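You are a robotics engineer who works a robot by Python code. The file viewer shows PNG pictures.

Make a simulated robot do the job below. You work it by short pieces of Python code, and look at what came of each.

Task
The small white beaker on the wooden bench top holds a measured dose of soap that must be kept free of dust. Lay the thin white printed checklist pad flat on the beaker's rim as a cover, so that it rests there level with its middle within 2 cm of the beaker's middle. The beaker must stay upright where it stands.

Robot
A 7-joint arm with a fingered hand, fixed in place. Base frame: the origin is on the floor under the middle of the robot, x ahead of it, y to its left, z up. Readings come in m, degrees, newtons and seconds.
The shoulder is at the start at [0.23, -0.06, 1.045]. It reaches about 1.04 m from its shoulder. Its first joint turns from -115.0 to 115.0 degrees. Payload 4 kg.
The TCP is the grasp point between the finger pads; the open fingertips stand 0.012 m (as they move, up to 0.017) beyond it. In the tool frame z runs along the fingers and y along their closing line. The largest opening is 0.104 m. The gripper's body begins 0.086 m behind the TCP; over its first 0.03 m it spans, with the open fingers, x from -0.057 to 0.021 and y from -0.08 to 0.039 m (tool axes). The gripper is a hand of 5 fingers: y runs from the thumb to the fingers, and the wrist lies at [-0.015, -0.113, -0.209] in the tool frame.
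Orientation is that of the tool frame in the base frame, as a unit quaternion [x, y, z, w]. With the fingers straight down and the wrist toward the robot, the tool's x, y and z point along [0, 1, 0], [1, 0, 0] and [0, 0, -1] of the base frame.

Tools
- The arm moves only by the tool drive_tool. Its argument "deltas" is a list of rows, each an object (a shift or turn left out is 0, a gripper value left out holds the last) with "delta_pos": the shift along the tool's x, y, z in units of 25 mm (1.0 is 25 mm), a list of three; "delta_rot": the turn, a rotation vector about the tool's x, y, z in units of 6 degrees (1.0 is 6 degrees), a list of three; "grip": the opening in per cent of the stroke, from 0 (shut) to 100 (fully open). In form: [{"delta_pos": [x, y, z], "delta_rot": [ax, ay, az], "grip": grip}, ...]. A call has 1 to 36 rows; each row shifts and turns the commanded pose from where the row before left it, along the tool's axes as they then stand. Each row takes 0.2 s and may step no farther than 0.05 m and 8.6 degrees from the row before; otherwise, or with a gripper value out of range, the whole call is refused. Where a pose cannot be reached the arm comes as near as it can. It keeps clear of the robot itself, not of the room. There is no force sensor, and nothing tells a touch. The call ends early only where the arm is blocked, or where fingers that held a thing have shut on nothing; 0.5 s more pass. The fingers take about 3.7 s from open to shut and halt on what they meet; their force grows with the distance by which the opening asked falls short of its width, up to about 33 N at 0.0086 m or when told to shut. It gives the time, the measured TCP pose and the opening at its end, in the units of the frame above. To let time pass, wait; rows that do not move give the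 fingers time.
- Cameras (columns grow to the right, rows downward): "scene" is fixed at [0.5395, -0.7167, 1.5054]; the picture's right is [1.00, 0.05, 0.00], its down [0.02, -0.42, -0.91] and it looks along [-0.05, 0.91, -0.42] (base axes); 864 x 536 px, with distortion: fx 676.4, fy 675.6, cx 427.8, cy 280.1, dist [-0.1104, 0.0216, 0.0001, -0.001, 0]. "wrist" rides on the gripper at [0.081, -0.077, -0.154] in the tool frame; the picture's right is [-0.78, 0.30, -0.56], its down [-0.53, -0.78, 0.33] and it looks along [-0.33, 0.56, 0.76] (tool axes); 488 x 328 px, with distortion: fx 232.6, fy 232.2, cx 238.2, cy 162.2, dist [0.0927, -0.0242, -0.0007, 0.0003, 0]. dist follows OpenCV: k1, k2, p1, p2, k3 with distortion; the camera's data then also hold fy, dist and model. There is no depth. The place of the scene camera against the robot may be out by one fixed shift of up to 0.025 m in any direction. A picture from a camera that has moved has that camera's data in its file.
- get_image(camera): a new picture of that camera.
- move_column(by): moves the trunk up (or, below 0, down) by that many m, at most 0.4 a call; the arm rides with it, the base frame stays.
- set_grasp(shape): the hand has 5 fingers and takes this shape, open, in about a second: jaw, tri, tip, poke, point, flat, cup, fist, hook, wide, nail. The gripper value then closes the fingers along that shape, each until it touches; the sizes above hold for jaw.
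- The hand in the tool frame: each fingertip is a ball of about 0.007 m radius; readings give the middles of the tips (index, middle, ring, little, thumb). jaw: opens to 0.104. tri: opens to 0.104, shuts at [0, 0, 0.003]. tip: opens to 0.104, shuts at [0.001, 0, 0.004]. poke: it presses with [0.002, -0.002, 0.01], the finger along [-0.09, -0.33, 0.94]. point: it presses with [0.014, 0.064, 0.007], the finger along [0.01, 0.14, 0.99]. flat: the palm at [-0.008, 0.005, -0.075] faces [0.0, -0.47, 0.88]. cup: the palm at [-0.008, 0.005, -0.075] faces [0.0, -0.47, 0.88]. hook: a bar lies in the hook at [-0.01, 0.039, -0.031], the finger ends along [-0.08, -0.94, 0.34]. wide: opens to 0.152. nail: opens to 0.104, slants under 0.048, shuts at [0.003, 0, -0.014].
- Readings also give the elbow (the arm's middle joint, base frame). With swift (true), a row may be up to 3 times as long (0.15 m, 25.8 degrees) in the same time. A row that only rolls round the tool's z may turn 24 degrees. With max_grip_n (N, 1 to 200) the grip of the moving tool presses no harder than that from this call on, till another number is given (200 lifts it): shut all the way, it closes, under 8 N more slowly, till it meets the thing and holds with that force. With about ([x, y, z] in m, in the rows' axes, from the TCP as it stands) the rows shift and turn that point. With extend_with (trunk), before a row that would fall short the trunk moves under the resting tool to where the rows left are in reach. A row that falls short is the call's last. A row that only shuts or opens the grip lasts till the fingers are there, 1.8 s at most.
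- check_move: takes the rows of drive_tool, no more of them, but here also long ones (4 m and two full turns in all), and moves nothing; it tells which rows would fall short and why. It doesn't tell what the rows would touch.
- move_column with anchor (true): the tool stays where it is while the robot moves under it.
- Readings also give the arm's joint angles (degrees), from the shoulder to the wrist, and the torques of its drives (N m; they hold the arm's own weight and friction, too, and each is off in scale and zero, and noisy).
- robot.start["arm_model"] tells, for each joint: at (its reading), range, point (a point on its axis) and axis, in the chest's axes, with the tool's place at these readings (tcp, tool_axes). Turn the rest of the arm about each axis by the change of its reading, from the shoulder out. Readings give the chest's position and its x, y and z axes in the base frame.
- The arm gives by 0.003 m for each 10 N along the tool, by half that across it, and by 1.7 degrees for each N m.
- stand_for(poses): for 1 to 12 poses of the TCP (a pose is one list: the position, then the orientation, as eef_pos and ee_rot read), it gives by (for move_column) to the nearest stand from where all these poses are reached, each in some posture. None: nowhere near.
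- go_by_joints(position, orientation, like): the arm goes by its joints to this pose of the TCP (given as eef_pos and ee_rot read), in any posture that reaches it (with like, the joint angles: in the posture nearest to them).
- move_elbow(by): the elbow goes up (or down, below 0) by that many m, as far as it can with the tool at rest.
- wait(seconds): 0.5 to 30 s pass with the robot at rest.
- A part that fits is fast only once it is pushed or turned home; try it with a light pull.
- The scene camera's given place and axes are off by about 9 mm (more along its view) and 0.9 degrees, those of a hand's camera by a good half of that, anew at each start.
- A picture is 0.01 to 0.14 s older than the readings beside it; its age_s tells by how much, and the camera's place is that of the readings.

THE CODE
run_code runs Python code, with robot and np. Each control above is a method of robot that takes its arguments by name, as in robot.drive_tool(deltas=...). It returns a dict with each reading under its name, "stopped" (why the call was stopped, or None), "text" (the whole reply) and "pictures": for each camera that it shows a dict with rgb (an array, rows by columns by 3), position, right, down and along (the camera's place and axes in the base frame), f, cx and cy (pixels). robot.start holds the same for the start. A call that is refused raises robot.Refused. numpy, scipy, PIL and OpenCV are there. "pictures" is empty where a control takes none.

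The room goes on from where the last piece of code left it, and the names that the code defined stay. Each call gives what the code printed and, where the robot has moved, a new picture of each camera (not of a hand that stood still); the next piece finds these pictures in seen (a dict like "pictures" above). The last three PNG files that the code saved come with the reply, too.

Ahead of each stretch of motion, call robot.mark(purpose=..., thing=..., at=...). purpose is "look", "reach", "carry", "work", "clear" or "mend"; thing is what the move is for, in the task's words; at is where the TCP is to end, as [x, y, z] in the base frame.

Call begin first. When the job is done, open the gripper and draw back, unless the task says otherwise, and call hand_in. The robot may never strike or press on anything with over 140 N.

Request:
begin()

```text
The code runs in /workdir/runs/start0.
time_s: 0.0
eef_pos: [0.2187, 0.4052, 1.1672]
ee_rot: [0.707, 0.707, 0.0, 0.0]
grip_width: 0.1035
shape: jaw
fingertips: [[0.0057, 0.0585, 0.003], [-0.0115, 0.0588, 0.0042], [-0.0279, 0.0593, 0.0001], [-0.0423, 0.0569, -0.019], [0.0001, -0.0595, 0.0013]]
joint angles: [-83.6, 8.4, 24.8, 101.1, -38.4, 86.1, 116.4]
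joint torques: [0.18, -10.37, 0.7, -9.86, -1.07, 0.2, 0.19]
elbow: [0.2226, 0.0398, 1.4585]
trunk travel left (down, up): [-0.58, 0.33]
chest position: [0.229, 0.0007, 1.0445]
chest axes: [[1.0, 0.0, -0.0005], [0.0, 1.0, -0.0004], [0.0005, 0.0004, 1.0]]
at 0 s; pictures: scene, wrist
```

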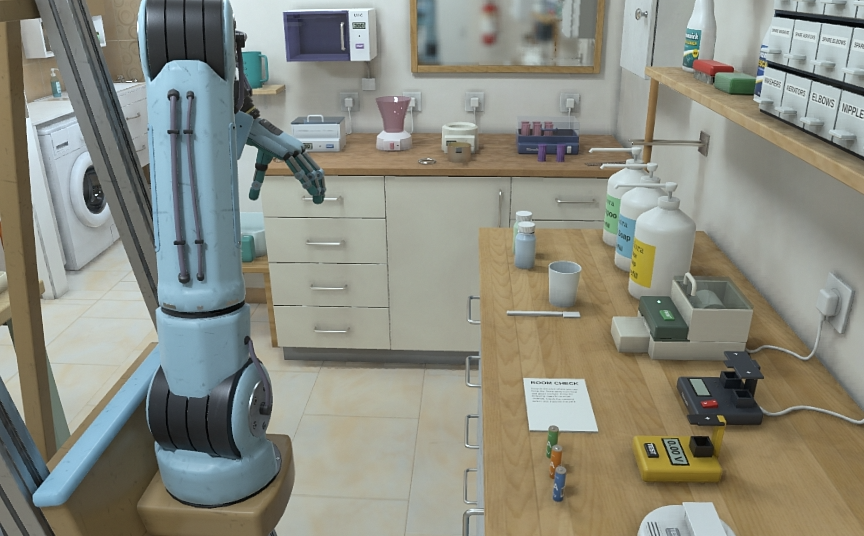

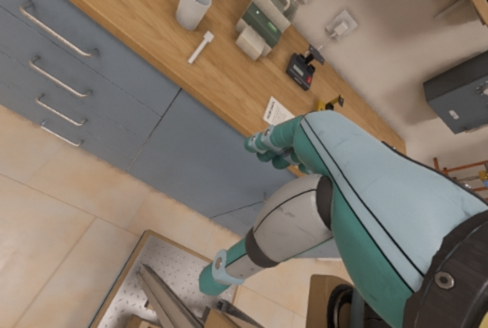

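```python
import numpy as np, cv2, json
from PIL import Image
s=robot.start
for k,v in s.items():
    if k not in('pictures',):
        print(k, v)
for c,p in s['pictures'].items():
    print(c,{k:v for k,v in p.items() if k!='rgb'})
im=s['pictures']['scene']['rgb']
Image.fromarray(im[190:536,440:780]).resize((1360,1384),Image.BICUBIC).save('a.png')
im=s['pictures']['wrist']['rgb']
Image.fromarray(im).resize((488*3,328*3),Image.BICUBIC).save('b.png')
```

```text
stopped None
text time_s: 0.0
eef_pos: [0.2187, 0.4052, 1.1672]
ee_rot: [0.707, 0.707, 0.0, 0.0]
grip_width: 0.1035
shape: jaw
fingertips: [[0.0057, 0.0585, 0.003], [-0.0115, 0.0588, 0.0042], [-0.0279, 0.0593, 0.0001], [-0.0423, 0.0569, -0.019], [0.0001, -0.0595, 0.0013]]
joint angles: [-83.6, 8.4, 24.8, 101.1, -38.4, 86.1, 116.4]
joint torques: [0.18, -10.37, 0.7, -9.86, -1.07, 0.2, 0.19]
elbow: [0.2226, 0.0398, 1.4585]
trunk travel left (down, up): [-0.58, 0.33]
chest position: [0.229, 0.0007, 1.0445]
chest axes: [[1.0, 0.0, -0.0005], [0.0, 1.0, -0.0004], [0.0005, 0.0004, 1.0]]
time_s 0.0
eef_pos [0.2187, 0.4052, 1.1672]
ee_rot [0.707, 0.707, 0.0, 0.0]
grip_width 0.1035
shape jaw
fingertips [[0.0057, 0.0585, 0.003], [-0.0115, 0.0588, 0.0042], [-0.0279, 0.0593, 0.0001], [-0.0423, 0.0569, -0.019], [0.0001, -0.0595, 0.0013]]
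joint angles [-83.6, 8.4, 24.8, 101.1, -38.4, 86.1, 116.4]
joint torques [0.18, -10.37, 0.7, -9.86, -1.07, 0.2, 0.19]
elbow [0.2226, 0.0398, 1.4585]
trunk travel left (down, up) [-0.58, 0.33]
chest position [0.229, 0.0007, 1.0445]
chest axes [[1.0, 0.0, -0.0005], [0.0, 1.0, -0.0004], [0.0005, 0.0004, 1.0]]
arm_model {'at': [-83.57, 8.44, 24.8, 101.07, -38.4, 86.12, 116.4], 'range': [[-112.0, 112.0], [-18.0, 155.0], [-147.0, 147.0], [2.0, 147.0], [-164.0, 164.0], [-115.0, 115.0], [-172.0, 172.0]], 'point': [[-0.0005, -0.0604, -0.0995], [-0.0005, -0.0604, 0.0005], [0.0015, -0.0419, 0.1263], [-0.0065, 0.0388, 0.4146], [-0.046, 0.1593, 0.4139], [-0.1261, 0.3879, 0.332], [-0.084, 0.3879, 0.2761]], 'axis': [[0.0005, 0.0004, -1.0], [-0.9937, 0.1119, -0.0005], [0.0159, 0.1454, 0.9892], [-0.9485, -0.3108, 0.0609], [-0.3135, 0.8939, -0.3204], [-0.7153, -0.4442, -0.5395], [0.6019, 0.0006, -0.7986]], 'slides': [False, False, False, False, False, False, False], 'tcp': [-0.0126, 0.403, 0.1228], 'tool_axes': [[-0.0001, 1.0, 0.0007], [1.0, 0.0001, 0.0001], [0.0001, 0.0007, -1.0]]}
scene {'position': array([ 0.5395, -0.7167,  1.5054]), 'right': array([0.9985, 0.0539, 0.    ]), 'down': array([ 0.0225, -0.417 , -0.9086]), 'along': array([-0.049 ,  0.9073, -0.4176]), 'f': 676.4, 'cx': 427.8, 'cy': 280.1, 'fy': 675.6, 'dist': array([-1.104e-01,  2.160e-02,  1.000e-04, -1.000e-03,  0.000e+00]), 'model': 'radial', 'age_s': 0.06}
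wrist {'position': array([0.1411, 0.4864, 1.3205]), 'right': array([ 0.2959, -0.7765,  0.5565]), 'down': array([-0.778 , -0.5339, -0.3312]), 'along': array([ 0.5542, -0.3349, -0.762 ]), 'f': 232.6, 'cx': 238.2, 'cy': 162.2, 'fy': 232.2, 'dist': array([ 0.0927, -0.0242, -0.0007,  0.0003,  0.    ]), 'model': 'radial', 'age_s': 0.018}
at 0 s; pictures: a.png, b.png
```

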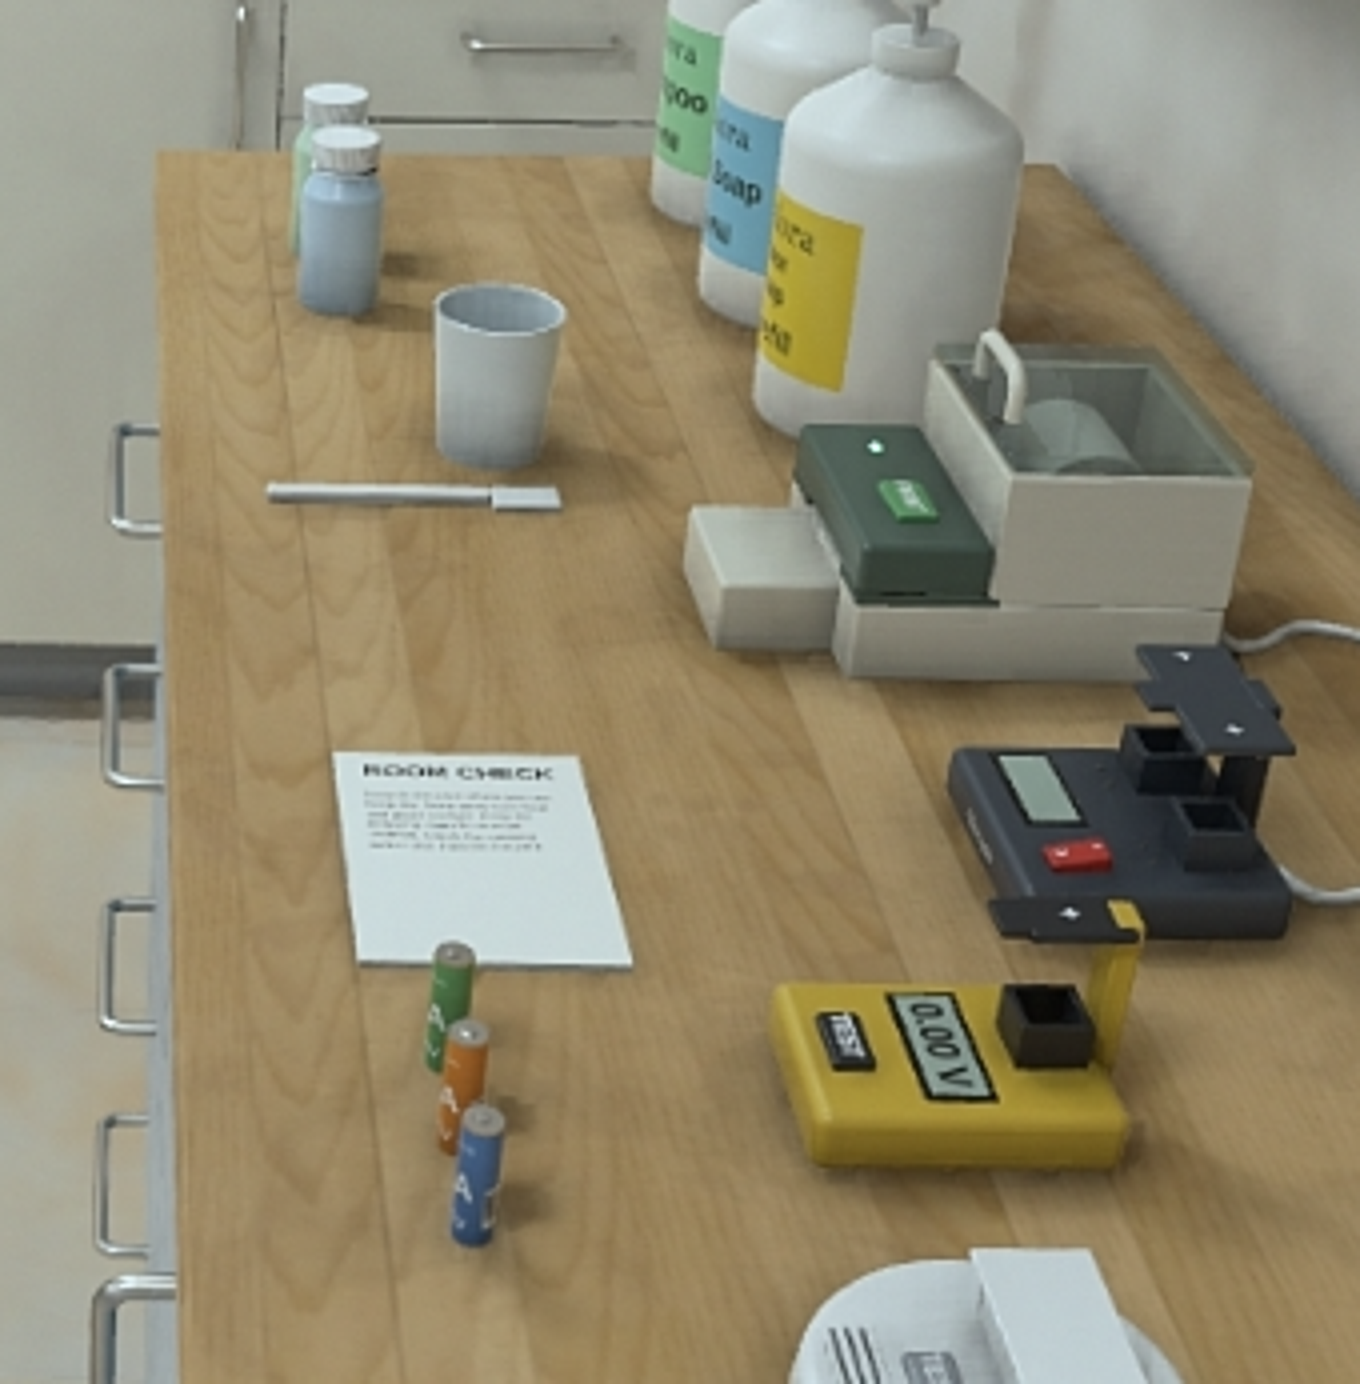

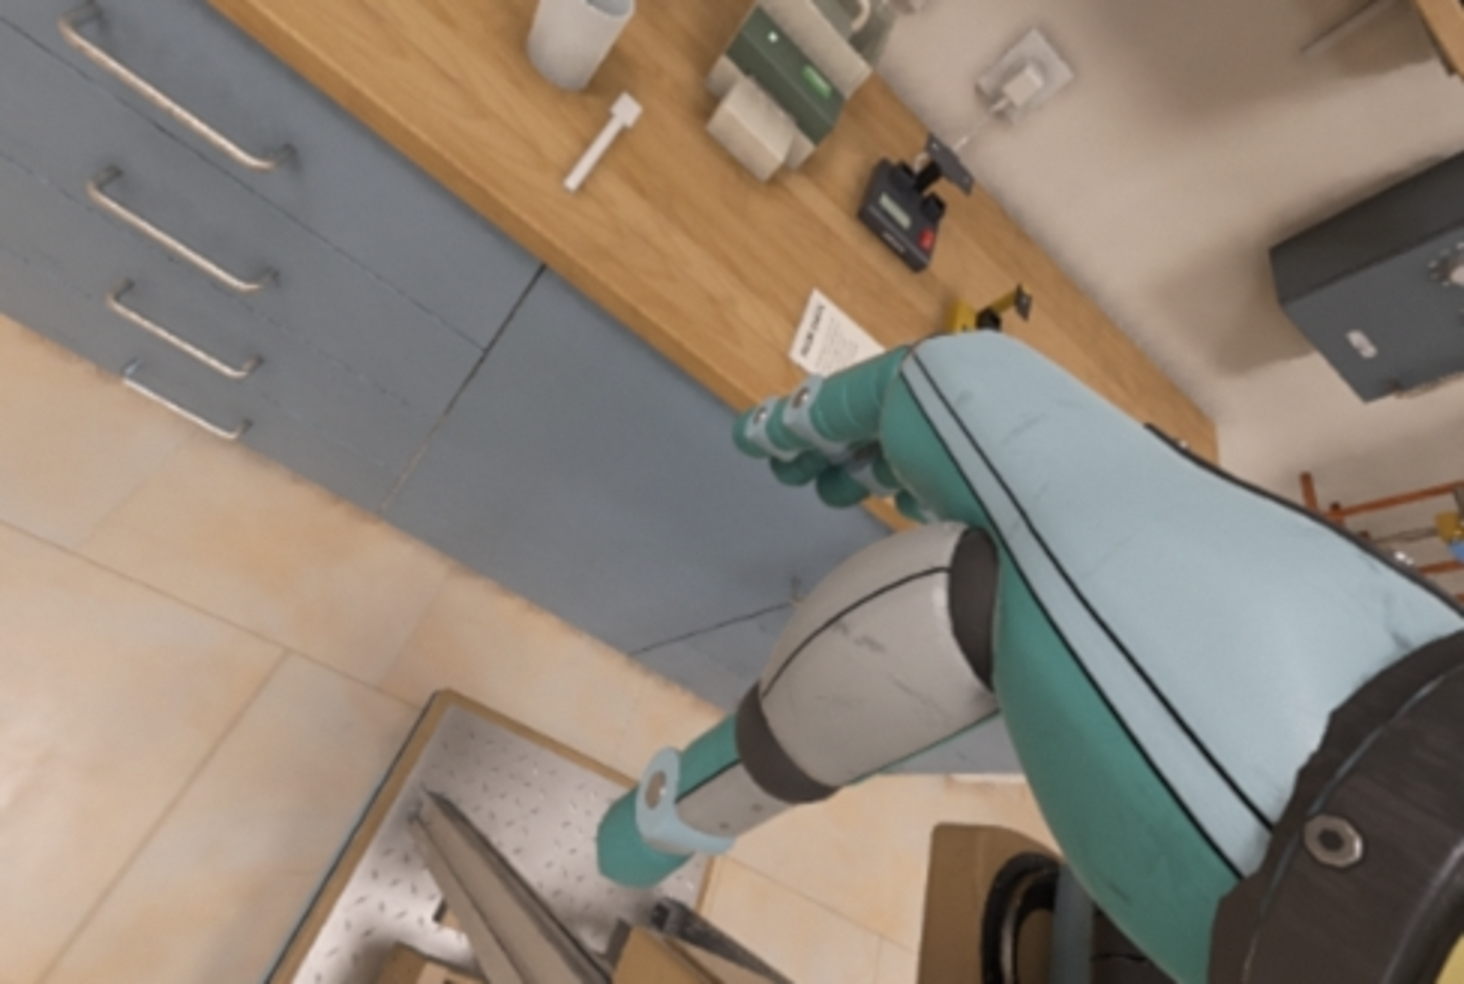

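```python
from scipy.spatial.transform import Rotation as Rot
from scipy.optimize import least_squares
def Kd(p): return np.array([[p['f'],0,p['cx']],[0,p['fy'],p['cy']],[0,0,1.]]), np.array(p['dist'],float)
def Rc(p): return np.array([p['right'],p['down'],p['along']]).T
def ray(p,uv):
    K,d=Kd(p)
    n=cv2.undistortPointsIter(np.array([[uv]],float),K,d,None,None,(cv2.TERM_CRITERIA_COUNT|cv2.TERM_CRITERIA_EPS,100,1e-9))[0,0]
    v=Rc(p)@np.array([n[0],n[1],1.]); return np.array(p['position']),v/np.linalg.norm(v)
def proj(p,X):
    K,d=Kd(p); X=np.atleast_2d(X).astype(float)
    c=(X-np.array(p['position']))@Rc(p)
    return cv2.projectPoints(c,np.zeros(3),np.zeros(3),K,d)[0][:,0]
def onz(p,uv,z):
    o,v=ray(p,uv); return o+v*(z-o[2])/v[2]
def tri(obs):
    A=np.zeros((3,3));b=np.zeros(3);rs=[]
    for p,uv in obs:
        o,v=ray(p,uv);M=np.eye(3)-np.outer(v,v);A+=M;b+=M@o;rs.append((o,M))
    X=np.linalg.solve(A,b)
    return X,[np.linalg.norm(M@(X-o)) for o,M in rs]
def crop(p,x0,y0,x1,y1,k,name,grid=10):
    im=cv2.resize(np.ascontiguousarray(p['rgb'][y0:y1,x0:x1]),None,fx=k,fy=k,interpolation=cv2.INTER_CUBIC)
    if grid:
        for x in range((x0//grid+1)*grid,x1,grid):
            X=int((x-x0+.5)*k); cv2.line(im,(X,0),(X,8),(255,0,0),1); cv2.putText(im,str(x),(X-12,20),0,.38,(255,0,0),1)
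        for y in range((y0//grid+1)*grid,y1,grid):
            Y=int((y-y0+.5)*k); cv2.line(im,(0,Y),(8,Y),(255,0,0),1); cv2.putText(im,str(y),(10,Y+4),0,.38,(255,0,0),1)
    Image.fromarray(im).save(name)
np.set_printoptions(precision=4,suppress=True)
S0=s['pictures']['scene'];W0=s['pictures']['wrist']
sc=lambda x,y:(440+x/4-.5,190+y/4-.5)
wr=lambda x,y:(x/3-.5,y/3-.5)
for n,a,b in [('padFL',sc(334,752),wr(790,357)),('padFR',sc(579,756),wr(815,290)),('spat end',sc(268,492),wr(570,187)),('led',sc(876,446),wr(773,37)),('redbtn',sc(1078,855),wr(928,238)),('feed',sc(908,498),wr(817,80))]:
    print(n,*tri([(S0,a),(W0,b)]))
crop(S0,505,365,615,445,12,'a.png')
crop(S0,530,250,600,325,14,'b.png')
crop(W0,160,0,310,140,8,'c.png')
```

```text
padFL [0.6495 0.2659 0.8741] [np.float64(0.0003220552808722085), np.float64(0.0003220552808724842)]
padFR [0.7541 0.2653 0.8756] [np.float64(0.0005343964374982551), np.float64(0.0005343964374985439)]
spat end [0.6363 0.5158 0.8726] [np.float64(0.0039537684079284435), np.float64(0.0039537684079286525)]
led [0.9173 0.4402 0.9439] [np.float64(0.003846956978255736), np.float64(0.003846956978255622)]
redbtn [0.9314 0.159  0.9044] [np.float64(0.002258850975527749), np.float64(0.0022588509755274667)]
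feed [0.9163 0.3805 0.9467] [np.float64(0.0034787359516410495), np.float64(0.0034787359516410326)]
at 0 s; pictures: a.png, b.png, c.png
```

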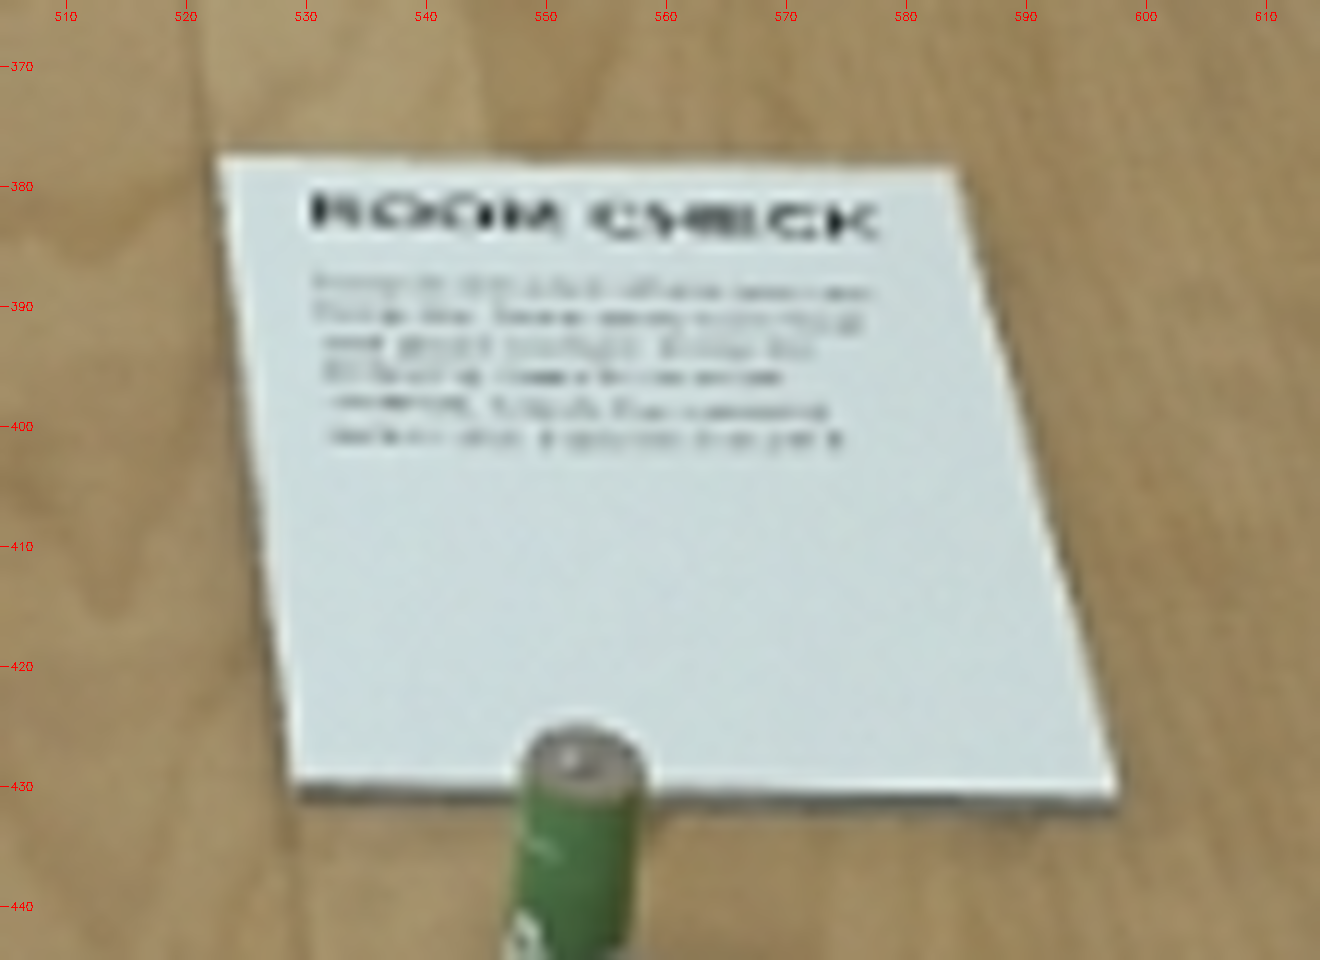

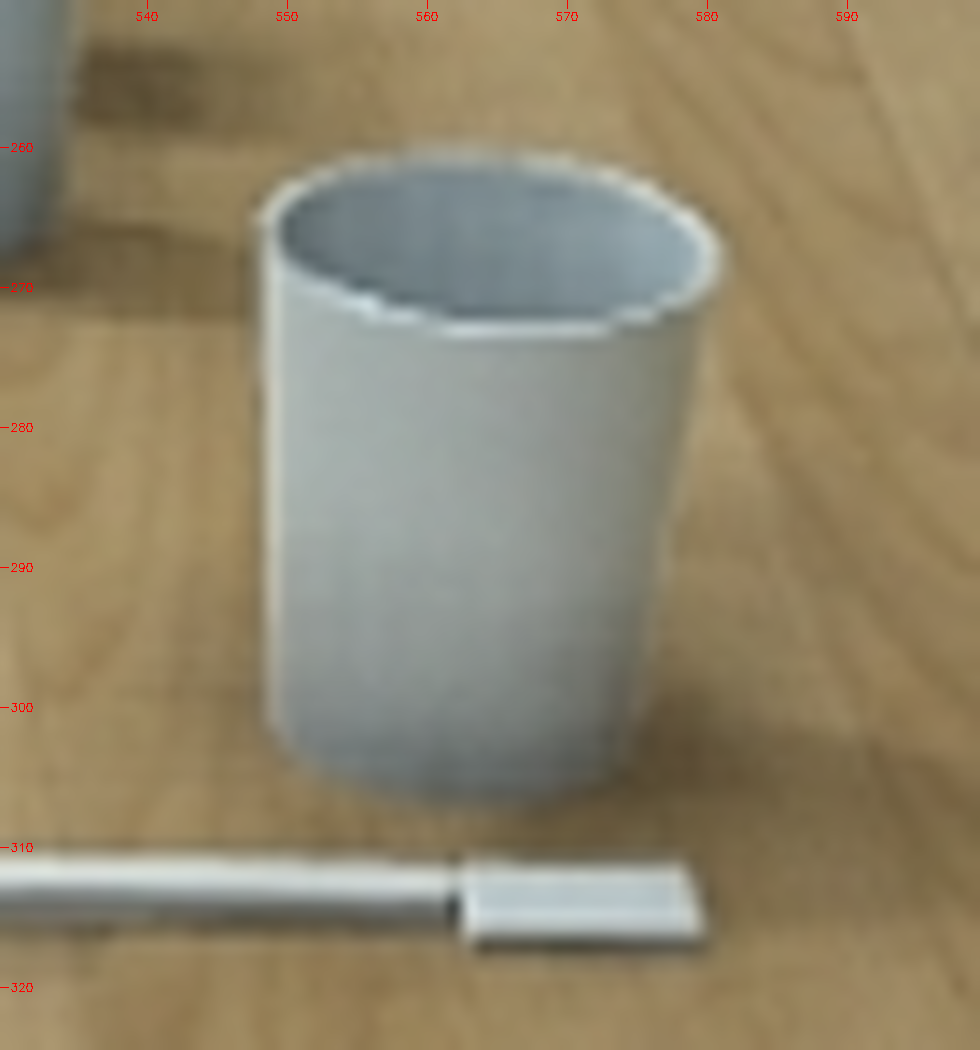

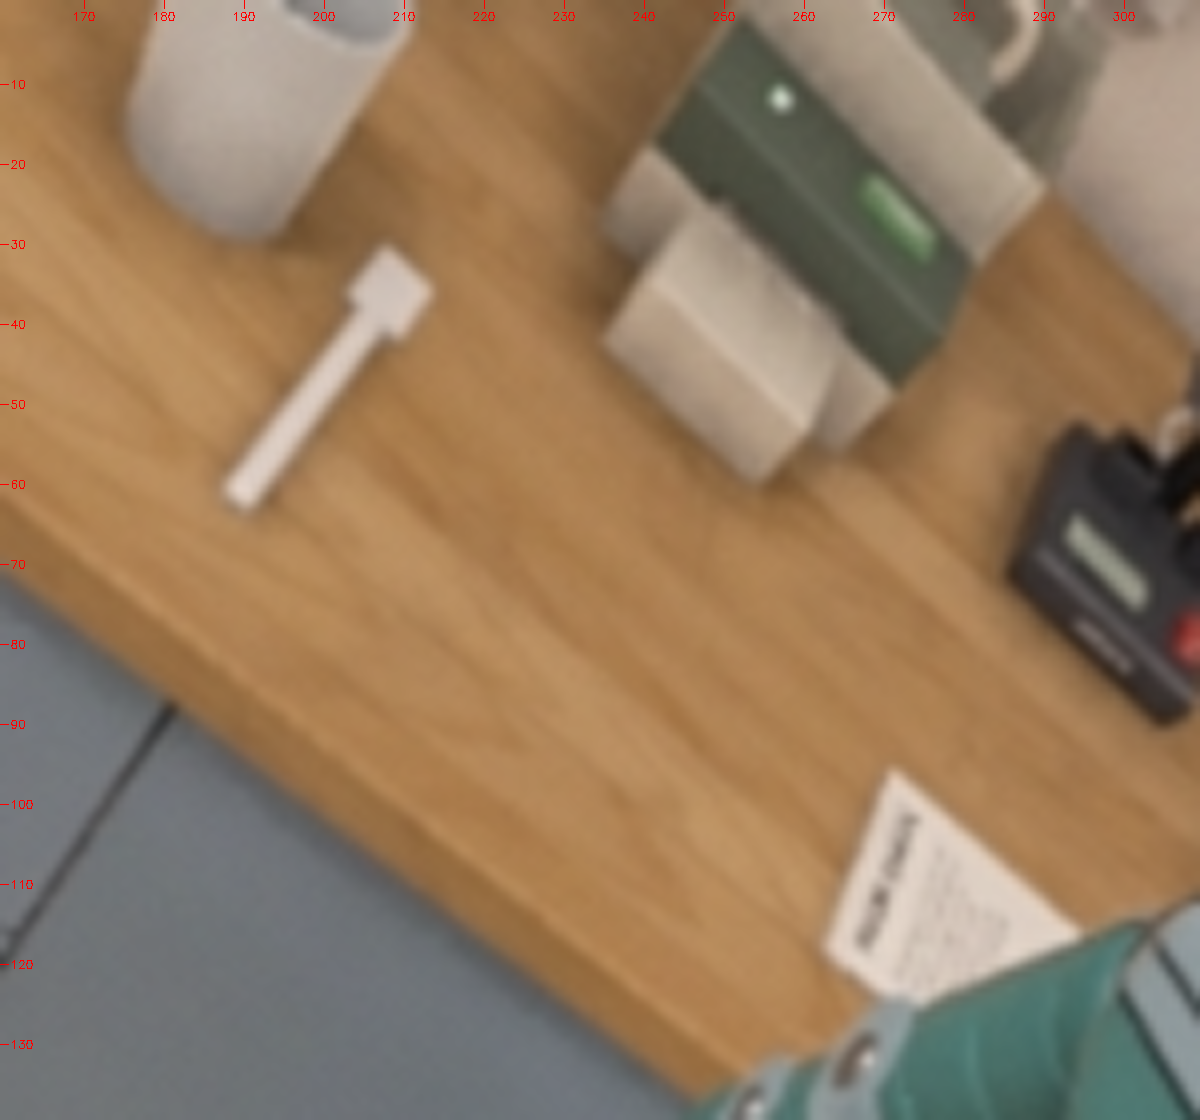

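```python
padS=[(522.6,377.4),(584.2,378.4),(597.8,430.6),(528.8,429.4)]
for z in (0.868,0.874,0.88):
    P=np.array([onz(S0,u,z) for u in padS]); print(z,P,[np.linalg.norm(P[i]-P[(i+1)%4]) for i in range(4)])
z=0.87
print('edge S',[onz(S0,sc(*u),z) for u in [(157,152),(163,640),(180,1380)]])
print('edge W',[onz(W0,u,z) for u in [(160,61.5),(254,133),wr(245,0)]])
print('edge W lower',[onz(W0,u,z-0.03) for u in [(160,71),(246.5,136.5),wr(208,0)]])
print('beaker base',onz(S0,(561.8,300.5),z),onz(S0,(548.7,300),z),onz(S0,(575,301),z),onz(S0,(562,307),z))
print('beaker base W',onz(W0,(175.5,15),z),onz(W0,(190,29.5),z),onz(W0,(181,25),z))
for h in (.95,.96,.97):print('rim',h,onz(S0,(564.4,266.8),h),onz(S0,(547.9,265.5),h),onz(S0,(581,268),h))
print('batteries',[onz(S0,sc(*u),z) for u in [(446,1065),(460,1145),(472,1236)]])
print('bottles',[onz(S0,sc(*u),z) for u in [(338,303),(870,410),(780,300)]])
print('printer',[onz(S0,sc(*u),z) for u in [(715,648),(685,570),(845,678)]])
print('yellow',[onz(S0,sc(*u),z) for u in [(815,1165),(772,1030)]], 'black',[onz(S0,sc(*u),z) for u in [(948,790)]])
```

```text
0.868 [[0.6497 0.2753 0.868 ]
 [0.7562 0.2767 0.868 ]
 [0.7549 0.1298 0.868 ]
 [0.6489 0.1289 0.868 ]] [np.float64(0.1065060110544925), np.float64(0.1468949517644084), np.float64(0.10604865397996571), np.float64(0.14646502133564443)]
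0.874 [[0.6486 0.266  0.874 ]
 [0.7541 0.2673 0.874 ]
 [0.7529 0.1218 0.874 ]
 [0.6479 0.1209 0.874 ]] [np.float64(0.10550344427330802), np.float64(0.14551219413876287), np.float64(0.10505039241128075), np.float64(0.14508631074886386)]
0.88 [[0.6476 0.2566 0.88  ]
 [0.7521 0.258  0.88  ]
 [0.7509 0.1139 0.88  ]
 [0.6468 0.1129 0.88  ]] [np.float64(0.10450087749212365), np.float64(0.14412943651311733), np.float64(0.10405213084259571), np.float64(0.14370760016208353)]
edge S [array([0.5845, 1.0129, 0.87  ]), array([0.5779, 0.3631, 0.87  ]), array([ 0.5768, -0.0923,  0.87  ])]
edge W [array([0.5813, 0.568 , 0.87  ]), array([0.5844, 0.2749, 0.87  ]), array([0.5823, 0.7431, 0.87  ])]
edge W lower [array([0.585 , 0.5601, 0.84  ]), array([0.5842, 0.2797, 0.84  ]), array([0.5896, 0.7709, 0.84  ])]
beaker base [0.7543 0.5756 0.87  ] [0.7266 0.5766 0.87  ] [0.7822 0.5746 0.87  ] [0.7509 0.5449 0.87  ]
beaker base W [0.7504 0.6101 0.87  ] [0.7455 0.5631 0.87  ] [0.7344 0.5857 0.87  ]
rim 0.95 [0.7525 0.571  0.95  ] [0.7189 0.5758 0.95  ] [0.7862 0.5667 0.95  ]
rim 0.96 [0.7487 0.5478 0.96  ] [0.7157 0.5526 0.96  ] [0.7817 0.5436 0.96  ]
rim 0.97 [0.7448 0.5246 0.97  ] [0.7125 0.5293 0.97  ] [0.7773 0.5205 0.97  ]
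batteries [array([0.676 , 0.0648, 0.87  ]), array([0.6763, 0.0216, 0.87  ]), array([ 0.6754, -0.0238,  0.87  ])]
bottles [array([0.688 , 0.7603, 0.87  ]), array([0.9708, 0.6284, 0.87  ]), array([0.9549, 0.78  , 0.87  ])]
printer [array([0.8329, 0.3675, 0.87  ]), array([0.833 , 0.4416, 0.87  ]), array([0.8875, 0.343 , 0.87  ])]
yellow [array([0.7989, 0.0148, 0.87  ]), array([0.7995, 0.0889, 0.87  ])] black [array([0.9099, 0.2524, 0.87  ])]
at 0 s; pictures: none, as the robot has not moved
```

```python
from scipy.spatial.transform import Slerp
am=s['arm_model']
def fk(q,chest=np.array(s['chest position'])):
    R=np.eye(3);t=np.zeros(3);pts=[]
    for i in range(7):
        a=np.array(am['axis'][i]);a/=np.linalg.norm(a);p=np.array(am['point'][i])
        pts.append(R@p+t+chest)
        Ri=Rot.from_rotvec(a*np.radians(q[i]-am['at'][i])).as_matrix()
        t=t+R@(p-Ri@p);R=R@Ri
    return R@np.array(am['tcp'])+t+chest,R@np.array(am['tool_axes']).T,np.array(pts)
def Rz(d):return Rot.from_euler('z',d,degrees=True).as_matrix()
def Ry(d):return Rot.from_euler('y',d,degrees=True).as_matrix()
def Rx(d):return Rot.from_euler('x',d,degrees=True).as_matrix()
Rdown=np.array([[0,1,0],[1,0,0],[0,0,-1.]]).T
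Rup=np.array([[0,-1,0],[0,0,-1],[1,0,0.]]).T
def pose(r): return np.array(r['eef_pos']),Rot.from_quat(r['ee_rot']).as_matrix()
def rows_for(start,poses,grips=None):
    p,R=start;rows=[]
    for i,(p1,R1) in enumerate(poses):
        row={'delta_pos':(R.T@(np.array(p1)-p)/0.025).tolist(),'delta_rot':(np.degrees(Rot.from_matrix(R.T@R1).as_rotvec())/6).tolist()}
        if grips is not None and grips[i] is not None: row['grip']=float(grips[i])
        rows.append(row);p,R=np.array(p1),R1
    return rows
cmd=pose(s)
Rs=Rz(90)@Rdown
for yaw in (0,20):
  path=[([.715,.195,.93],Rs),([.715,.195,.887],Rs),([.61,.195,.887],Rs),([.59,.195,.93],Rs),([.51,.2,.89],Rz(yaw)@Rup),([.555,.2,.873],Rz(yaw)@Rup),([.555,.2,1.0],Rz(yaw)@Rup),([.715,.58,1.0],Rz(yaw+20)@Rup),([.715,.58,.95],Rz(yaw+20)@Rup)]
  r=robot.check_move(deltas=rows_for(cmd,path));print(r)
```

```text
{'stopped': None, 'text': "would fall short: row 1, 2, 3, 4, 5, 6, 7, 8 (row 1: the arm would meet the robot's body; short by 0.57 m and 87.0 degrees; another posture of the arm reaches the last pose; with extend_with the robot looks for a place from which the rows are in reach)\nfingertips at the last pose, as now bent (base frame): [[0.719, 0.574, 0.892], [0.714, 0.59, 0.891], [0.704, 0.605, 0.891], [0.681, 0.612, 0.893], [0.716, 0.579, 1.009]]", 'would fall short': "row 1, 2, 3, 4, 5, 6, 7, 8 (row 1: the arm would meet the robot's body; short by 0.57 m and 87.0 degrees; another posture of the arm reaches the last pose; with extend_with the robot looks for a place from which the rows are in reach)", 'fingertips at the last pose, as now bent (base frame)': [[0.719, 0.574, 0.892], [0.714, 0.59, 0.891], [0.704, 0.605, 0.891], [0.681, 0.612, 0.893], [0.716, 0.579, 1.009]], 'pictures': {}}
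{'stopped': None, 'text': "would fall short: row 1, 2, 3, 4, 5, 6, 7, 8 (row 1: the arm would meet the robot's body; short by 0.57 m and 87.0 degrees; another posture of the arm reaches the last pose; with extend_with the robot looks for a place from which the rows are in reach)\nfingertips at the last pose, as now bent (base frame): [[0.72, 0.576, 0.892], [0.71, 0.589, 0.891], [0.696, 0.6, 0.891], [0.672, 0.599, 0.893], [0.715, 0.58, 1.009]]", 'would fall short': "row 1, 2, 3, 4, 5, 6, 7, 8 (row 1: the arm would meet the robot's body; short by 0.57 m and 87.0 degrees; another posture of the arm reaches the last pose; with extend_with the robot looks for a place from which the rows are in reach)", 'fingertips at the last pose, as now bent (base frame)': [[0.72, 0.576, 0.892], [0.71, 0.589, 0.891], [0.696, 0.6, 0.891], [0.672, 0.599, 0.893], [0.715, 0.58, 1.009]], 'pictures': {}}
at 0 s; pictures: scene, wrist
```

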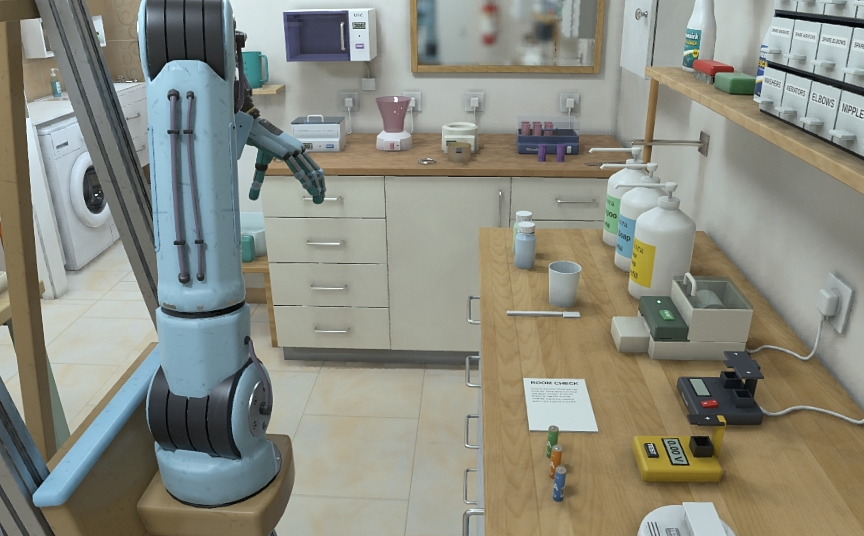

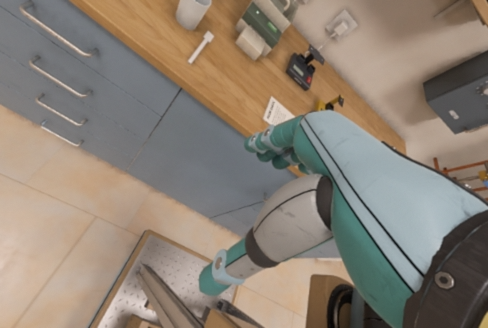

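```python
def chk(path,start=None,verbose=True):
    r=robot.check_move(deltas=rows_for(start or cmd,path)); t=r['text'].split('\nfingertips')[0]
    if verbose: print('   ',t)
    return t
p0,R0=cmd
for n,path in [('x',[(p0+[.1,0,0],R0)]),('-y',[(p0+[0,-.1,0],R0)]),('-z',[(p0+[0,0,-.1],R0)]),('+z',[(p0+[0,0,.1],R0)]),('yaw+',[(p0,Rz(30)@R0)]),('yaw-',[(p0,Rz(-30)@R0)]),('direct',[([.715,.195,.93],R0)]),('direct45',[([.715,.195,.93],Rz(45)@R0)]),
               ('two',[([.45,.35,1.08],R0),([.715,.195,.93],Rs)])]:
    print(n);chk(path)
lo,hi=np.array(am['range']).T
def ik(p,R,q0,chest=np.array(s['chest position']),n=60):
    q=np.array(q0,float)
    for it in range(n):
        P,Rr,_=fk(q,chest)
        e=np.r_[np.array(p)-P,0.3*Rot.from_matrix(R@Rr.T).as_rotvec()]
        if np.linalg.norm(e)<1e-5:break
        J=np.zeros((6,7))
        for i in range(7):
            d=q.copy();d[i]+=.01;P2,R2,_=fk(d,chest)
            J[:,i]=np.r_[P2-P,0.3*Rot.from_matrix(R2@Rr.T).as_rotvec()]/np.radians(.01)
        dq=J.T@np.linalg.solve(J@J.T+1e-5*np.eye(6),e)
        dq*=min(1,.2/np.abs(dq).max())
        q=np.clip(q+np.degrees(dq),lo,hi)
    return q,np.linalg.norm(e)
def lerp(a,b,n):
    sl=Slerp([0,1],Rot.from_matrix([a[1],b[1]]))
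    return [(np.array(a[0])+(np.array(b[0])-np.array(a[0]))*t,sl(t).as_matrix()) for t in np.linspace(0,1,n+1)[1:]]
def simpath(path,q,start):
    a=start
    for b in path:
        for pp in lerp(a,b,10): q,e=ik(*pp,q)
        print(np.round(b[0],3),q.round(0),round(e,4),'elbow',fk(q)[2][3].round(2),'wrist',fk(q)[2][5].round(2));a=b
    return q
yaw=0
path=[([.45,.35,1.08],R0),([.715,.195,.93],Rs),([.715,.195,.887],Rs),([.61,.195,.887],Rs),([.59,.195,.93],Rs),([.51,.2,.89],Rz(yaw)@Rup),([.555,.2,.873],Rz(yaw)@Rup),([.555,.2,1.0],Rz(yaw)@Rup),([.715,.58,1.0],Rz(yaw+20)@Rup),([.715,.58,.95],Rz(yaw+20)@Rup)]
simpath(path,am['at'],cmd);chk(path)
```

```text
x
    every row is in reach
-y
    would fall short: row 1 (row 1: the arm would meet the robot's body; short by 0.083 m and 0.0 degrees; the last pose is in reach with the trunk moved by -0.2 m; with extend_with the robot looks for a place from which the rows are in reach)
-z
    would fall short: row 1 (row 1: the arm would meet the robot's body; short by 0.09 m and 0.0 degrees; the last pose is in reach with the trunk moved by 0.05 m; with extend_with the robot looks for a place from which the rows are in reach)
+z
    every row is in reach
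yaw+
    would fall short: row 1 (row 1: the arm would meet the robot's body; short by 0.0 m and 15.0 degrees; the last pose is in reach with the trunk moved by -0.05 m; with extend_with the robot looks for a place from which the rows are in reach)
yaw-
    every row is in reach
direct
    would fall short: row 1 (row 1: the arm would meet the robot's body; short by 0.54 m and 0.0 degrees; another posture of the arm reaches the last pose; with extend_with the robot looks for a place from which the rows are in reach)
direct45
    would fall short: row 1 (row 1: the arm would meet the robot's body; short by 0.567 m and 43.0 degrees; another posture of the arm reaches the last pose; with extend_with the robot looks for a place from which the rows are in reach)
two
    every row is in reach
[0.45 0.35 1.08] [-65.   5.  10. 119. -46.  56. 102.] 0.0 elbow [0.25 0.01 1.46] wrist [0.34 0.34 1.29]
[0.715 0.195 0.93 ] [ 29.  48.  64. 109. -15.  31. -58.] 0.0 elbow [ 0.53 -0.19  1.31] wrist [0.73 0.08 1.14]
[0.715 0.195 0.887] [ 27.  51.  61. 110. -17.  27. -59.] 0.0 elbow [ 0.55 -0.19  1.29] wrist [0.73 0.08 1.1 ]
[0.61  0.195 0.887] [ 31.  44.  64. 128. -16.  15. -55.] 0.0 elbow [ 0.51 -0.18  1.34] wrist [0.63 0.08 1.1 ]
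[0.59  0.195 0.93 ] [ 36.  39.  72. 130. -12.  18. -54.] 0.0 elbow [ 0.48 -0.19  1.37] wrist [0.61 0.08 1.14]
[0.51 0.2  0.89] [ -60.   34.   17.  147. -106.   62.    0.] 0.0308 elbow [0.35 0.18 1.38] wrist [0.31 0.24 1.01]
[0.555 0.2   0.873] [ -55.   37.   13.  147. -114.   61.    0.] 0.0047 elbow [0.38 0.18 1.36] wrist [0.35 0.22 0.99]
[0.555 0.2   1.   ] [-54.  13.  14. 147. -96.  51. -27.] 0.0016 elbow [0.3  0.05 1.45] wrist [0.35 0.22 1.11]
[0.715 0.58  1.   ] [-54.  46.  16.  83. -88.  42. -72.] 0.0 elbow [0.41 0.22 1.31] wrist [0.51 0.52 1.11]
[0.715 0.58  0.95 ] [-55.  50.  14.  84. -93.  41. -65.] 0.0 elbow [0.42 0.23 1.29] wrist [0.51 0.52 1.06]
    would fall short: row 6, 7, 8 (row 6: joint 4 at its end (1 is at the shoulder); short by 0.016 m and 20.0 degrees; another posture of the arm reaches the last pose; with extend_with the robot looks for a place from which the rows are in reach)
at 0 s; pictures: scene, wrist
```

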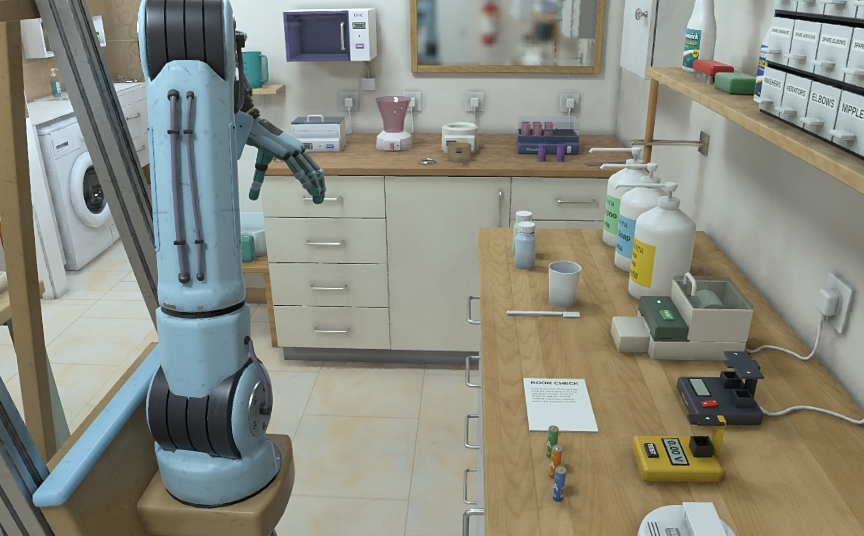

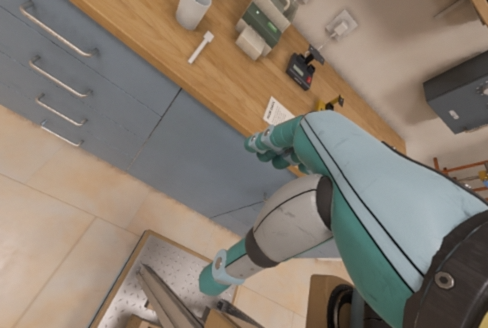

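```python
def bez(pts,t):
    pts=[np.array(p,float) for p in pts]
    while len(pts)>1: pts=[a*(1-t)+b*t for a,b in zip(pts[:-1],pts[1:])]
    return pts[0]
def sm(t): t=np.clip(t,0,1); return t*t*(3-2*t)
for ys in (60,75,90):
  for dy in (0.03,0.06):
    Rs=Rz(ys)@Rdown
    ctrl=[p0,[.45,.40,1.15],[.70,.22,1.06],[.715,.195,.93]]
    sl=Slerp([0,1],Rot.from_matrix([R0,Rs]))
    path=[(bez(ctrl,t),sl(sm(t)).as_matrix()) for t in np.linspace(0,1,7)[1:]]
    y=.195+dy
    path+=[([.715,.195,.887],Rs),([.61,y,.887],Rs),([.59,y,.93],Rs),([.51,y+.047,.885],Rup),([.56,y+.047,.873],Rup),([.56,y+.047,1.0],Rup),([.71,.62,1.0],Rz(15)@Rup),([.71,.62,.95],Rz(15)@Rup)]
    print(ys,dy);chk(path)
simpath(path,am['at'],cmd)
```

```text
60 0.03
    would fall short: row 10, 11, 12, 13, 14 (row 10: joint 7 at its end (1 is at the shoulder); short by 0.035 m and 48.0 degrees; another posture of the arm reaches the last pose; with extend_with the robot looks for a place from which the rows are in reach)
60 0.06
    every row is in reach
75 0.03
    every row is in reach
75 0.06
    every row is in reach
90 0.03
    every row is in reach
90 0.06
    every row is in reach
[0.335 0.39  1.153] [-73.   3.  18. 110. -41.  69. 100.] 0.0 elbow [ 0.23 -0.    1.47] wrist [0.22 0.36 1.36]
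[0.447 0.354 1.127] [-63.  -3.   8. 119. -40.  44.  72.] 0.0 elbow [ 0.23 -0.04  1.47] wrist [0.35 0.3  1.34]
[0.548 0.308 1.091] [-57.  -1.  -9. 123.  -5.  20.   7.] 0.0 elbow [ 0.25 -0.03  1.47] wrist [0.48 0.22 1.3 ]
[0.631 0.259 1.045] [-40.   9. -12. 119.  51.  31. -78.] 0.0 elbow [0.32 0.   1.46] wrist [0.6  0.15 1.25]
[0.689 0.219 0.992] [ -28.   21.  -11.  112.   57.   45. -106.] 0.0 elbow [0.4  0.02 1.43] wrist [0.69 0.1  1.2 ]
[0.715 0.195 0.93 ] [ -23.   30.   -9.  109.   59.   48. -119.] 0.0 elbow [0.46 0.03 1.39] wrist [0.73 0.08 1.14]
[0.715 0.195 0.887] [ -21.   34.   -7.  110.   64.   45. -125.] 0.0 elbow [0.48 0.03 1.38] wrist [0.73 0.08 1.1 ]
[0.61  0.255 0.887] [ -28.   27.   -1.  124.   75.   34. -129.] 0.0 elbow [0.43 0.05 1.41] wrist [0.62 0.14 1.1 ]
[0.59  0.255 0.93 ] [ -30.   20.   -2.  126.   69.   36. -121.] 0.0 elbow [0.39 0.03 1.43] wrist [0.6  0.14 1.14]
[0.51  0.302 0.885] [-112.   44.  -38.  134.  -87.   27.  -12.] 0.0 elbow [0.13 0.24 1.33] wrist [0.3  0.32 1.  ]
[0.56  0.302 0.873] [-106.   47.  -40.  132.  -98.   24.   -4.] 0.0 elbow [0.16 0.27 1.31] wrist [0.35 0.32 0.99]
[0.56  0.302 1.   ] [-110.   27.  -45.  132.  -76.   32.  -40.] 0.0 elbow [0.18 0.16 1.41] wrist [0.35 0.32 1.11]
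[0.71 0.62 1.  ] [-77.  53. -18.  70. -51.  35. -88.] 0.0 elbow [0.32 0.29 1.27] wrist [0.5  0.58 1.11]
[0.71 0.62 0.95] [-78.  57. -21.  71. -53.  31. -83.] 0.0 elbow [0.32 0.3  1.25] wrist [0.5  0.58 1.06]
at 0 s; pictures: scene, wrist
```

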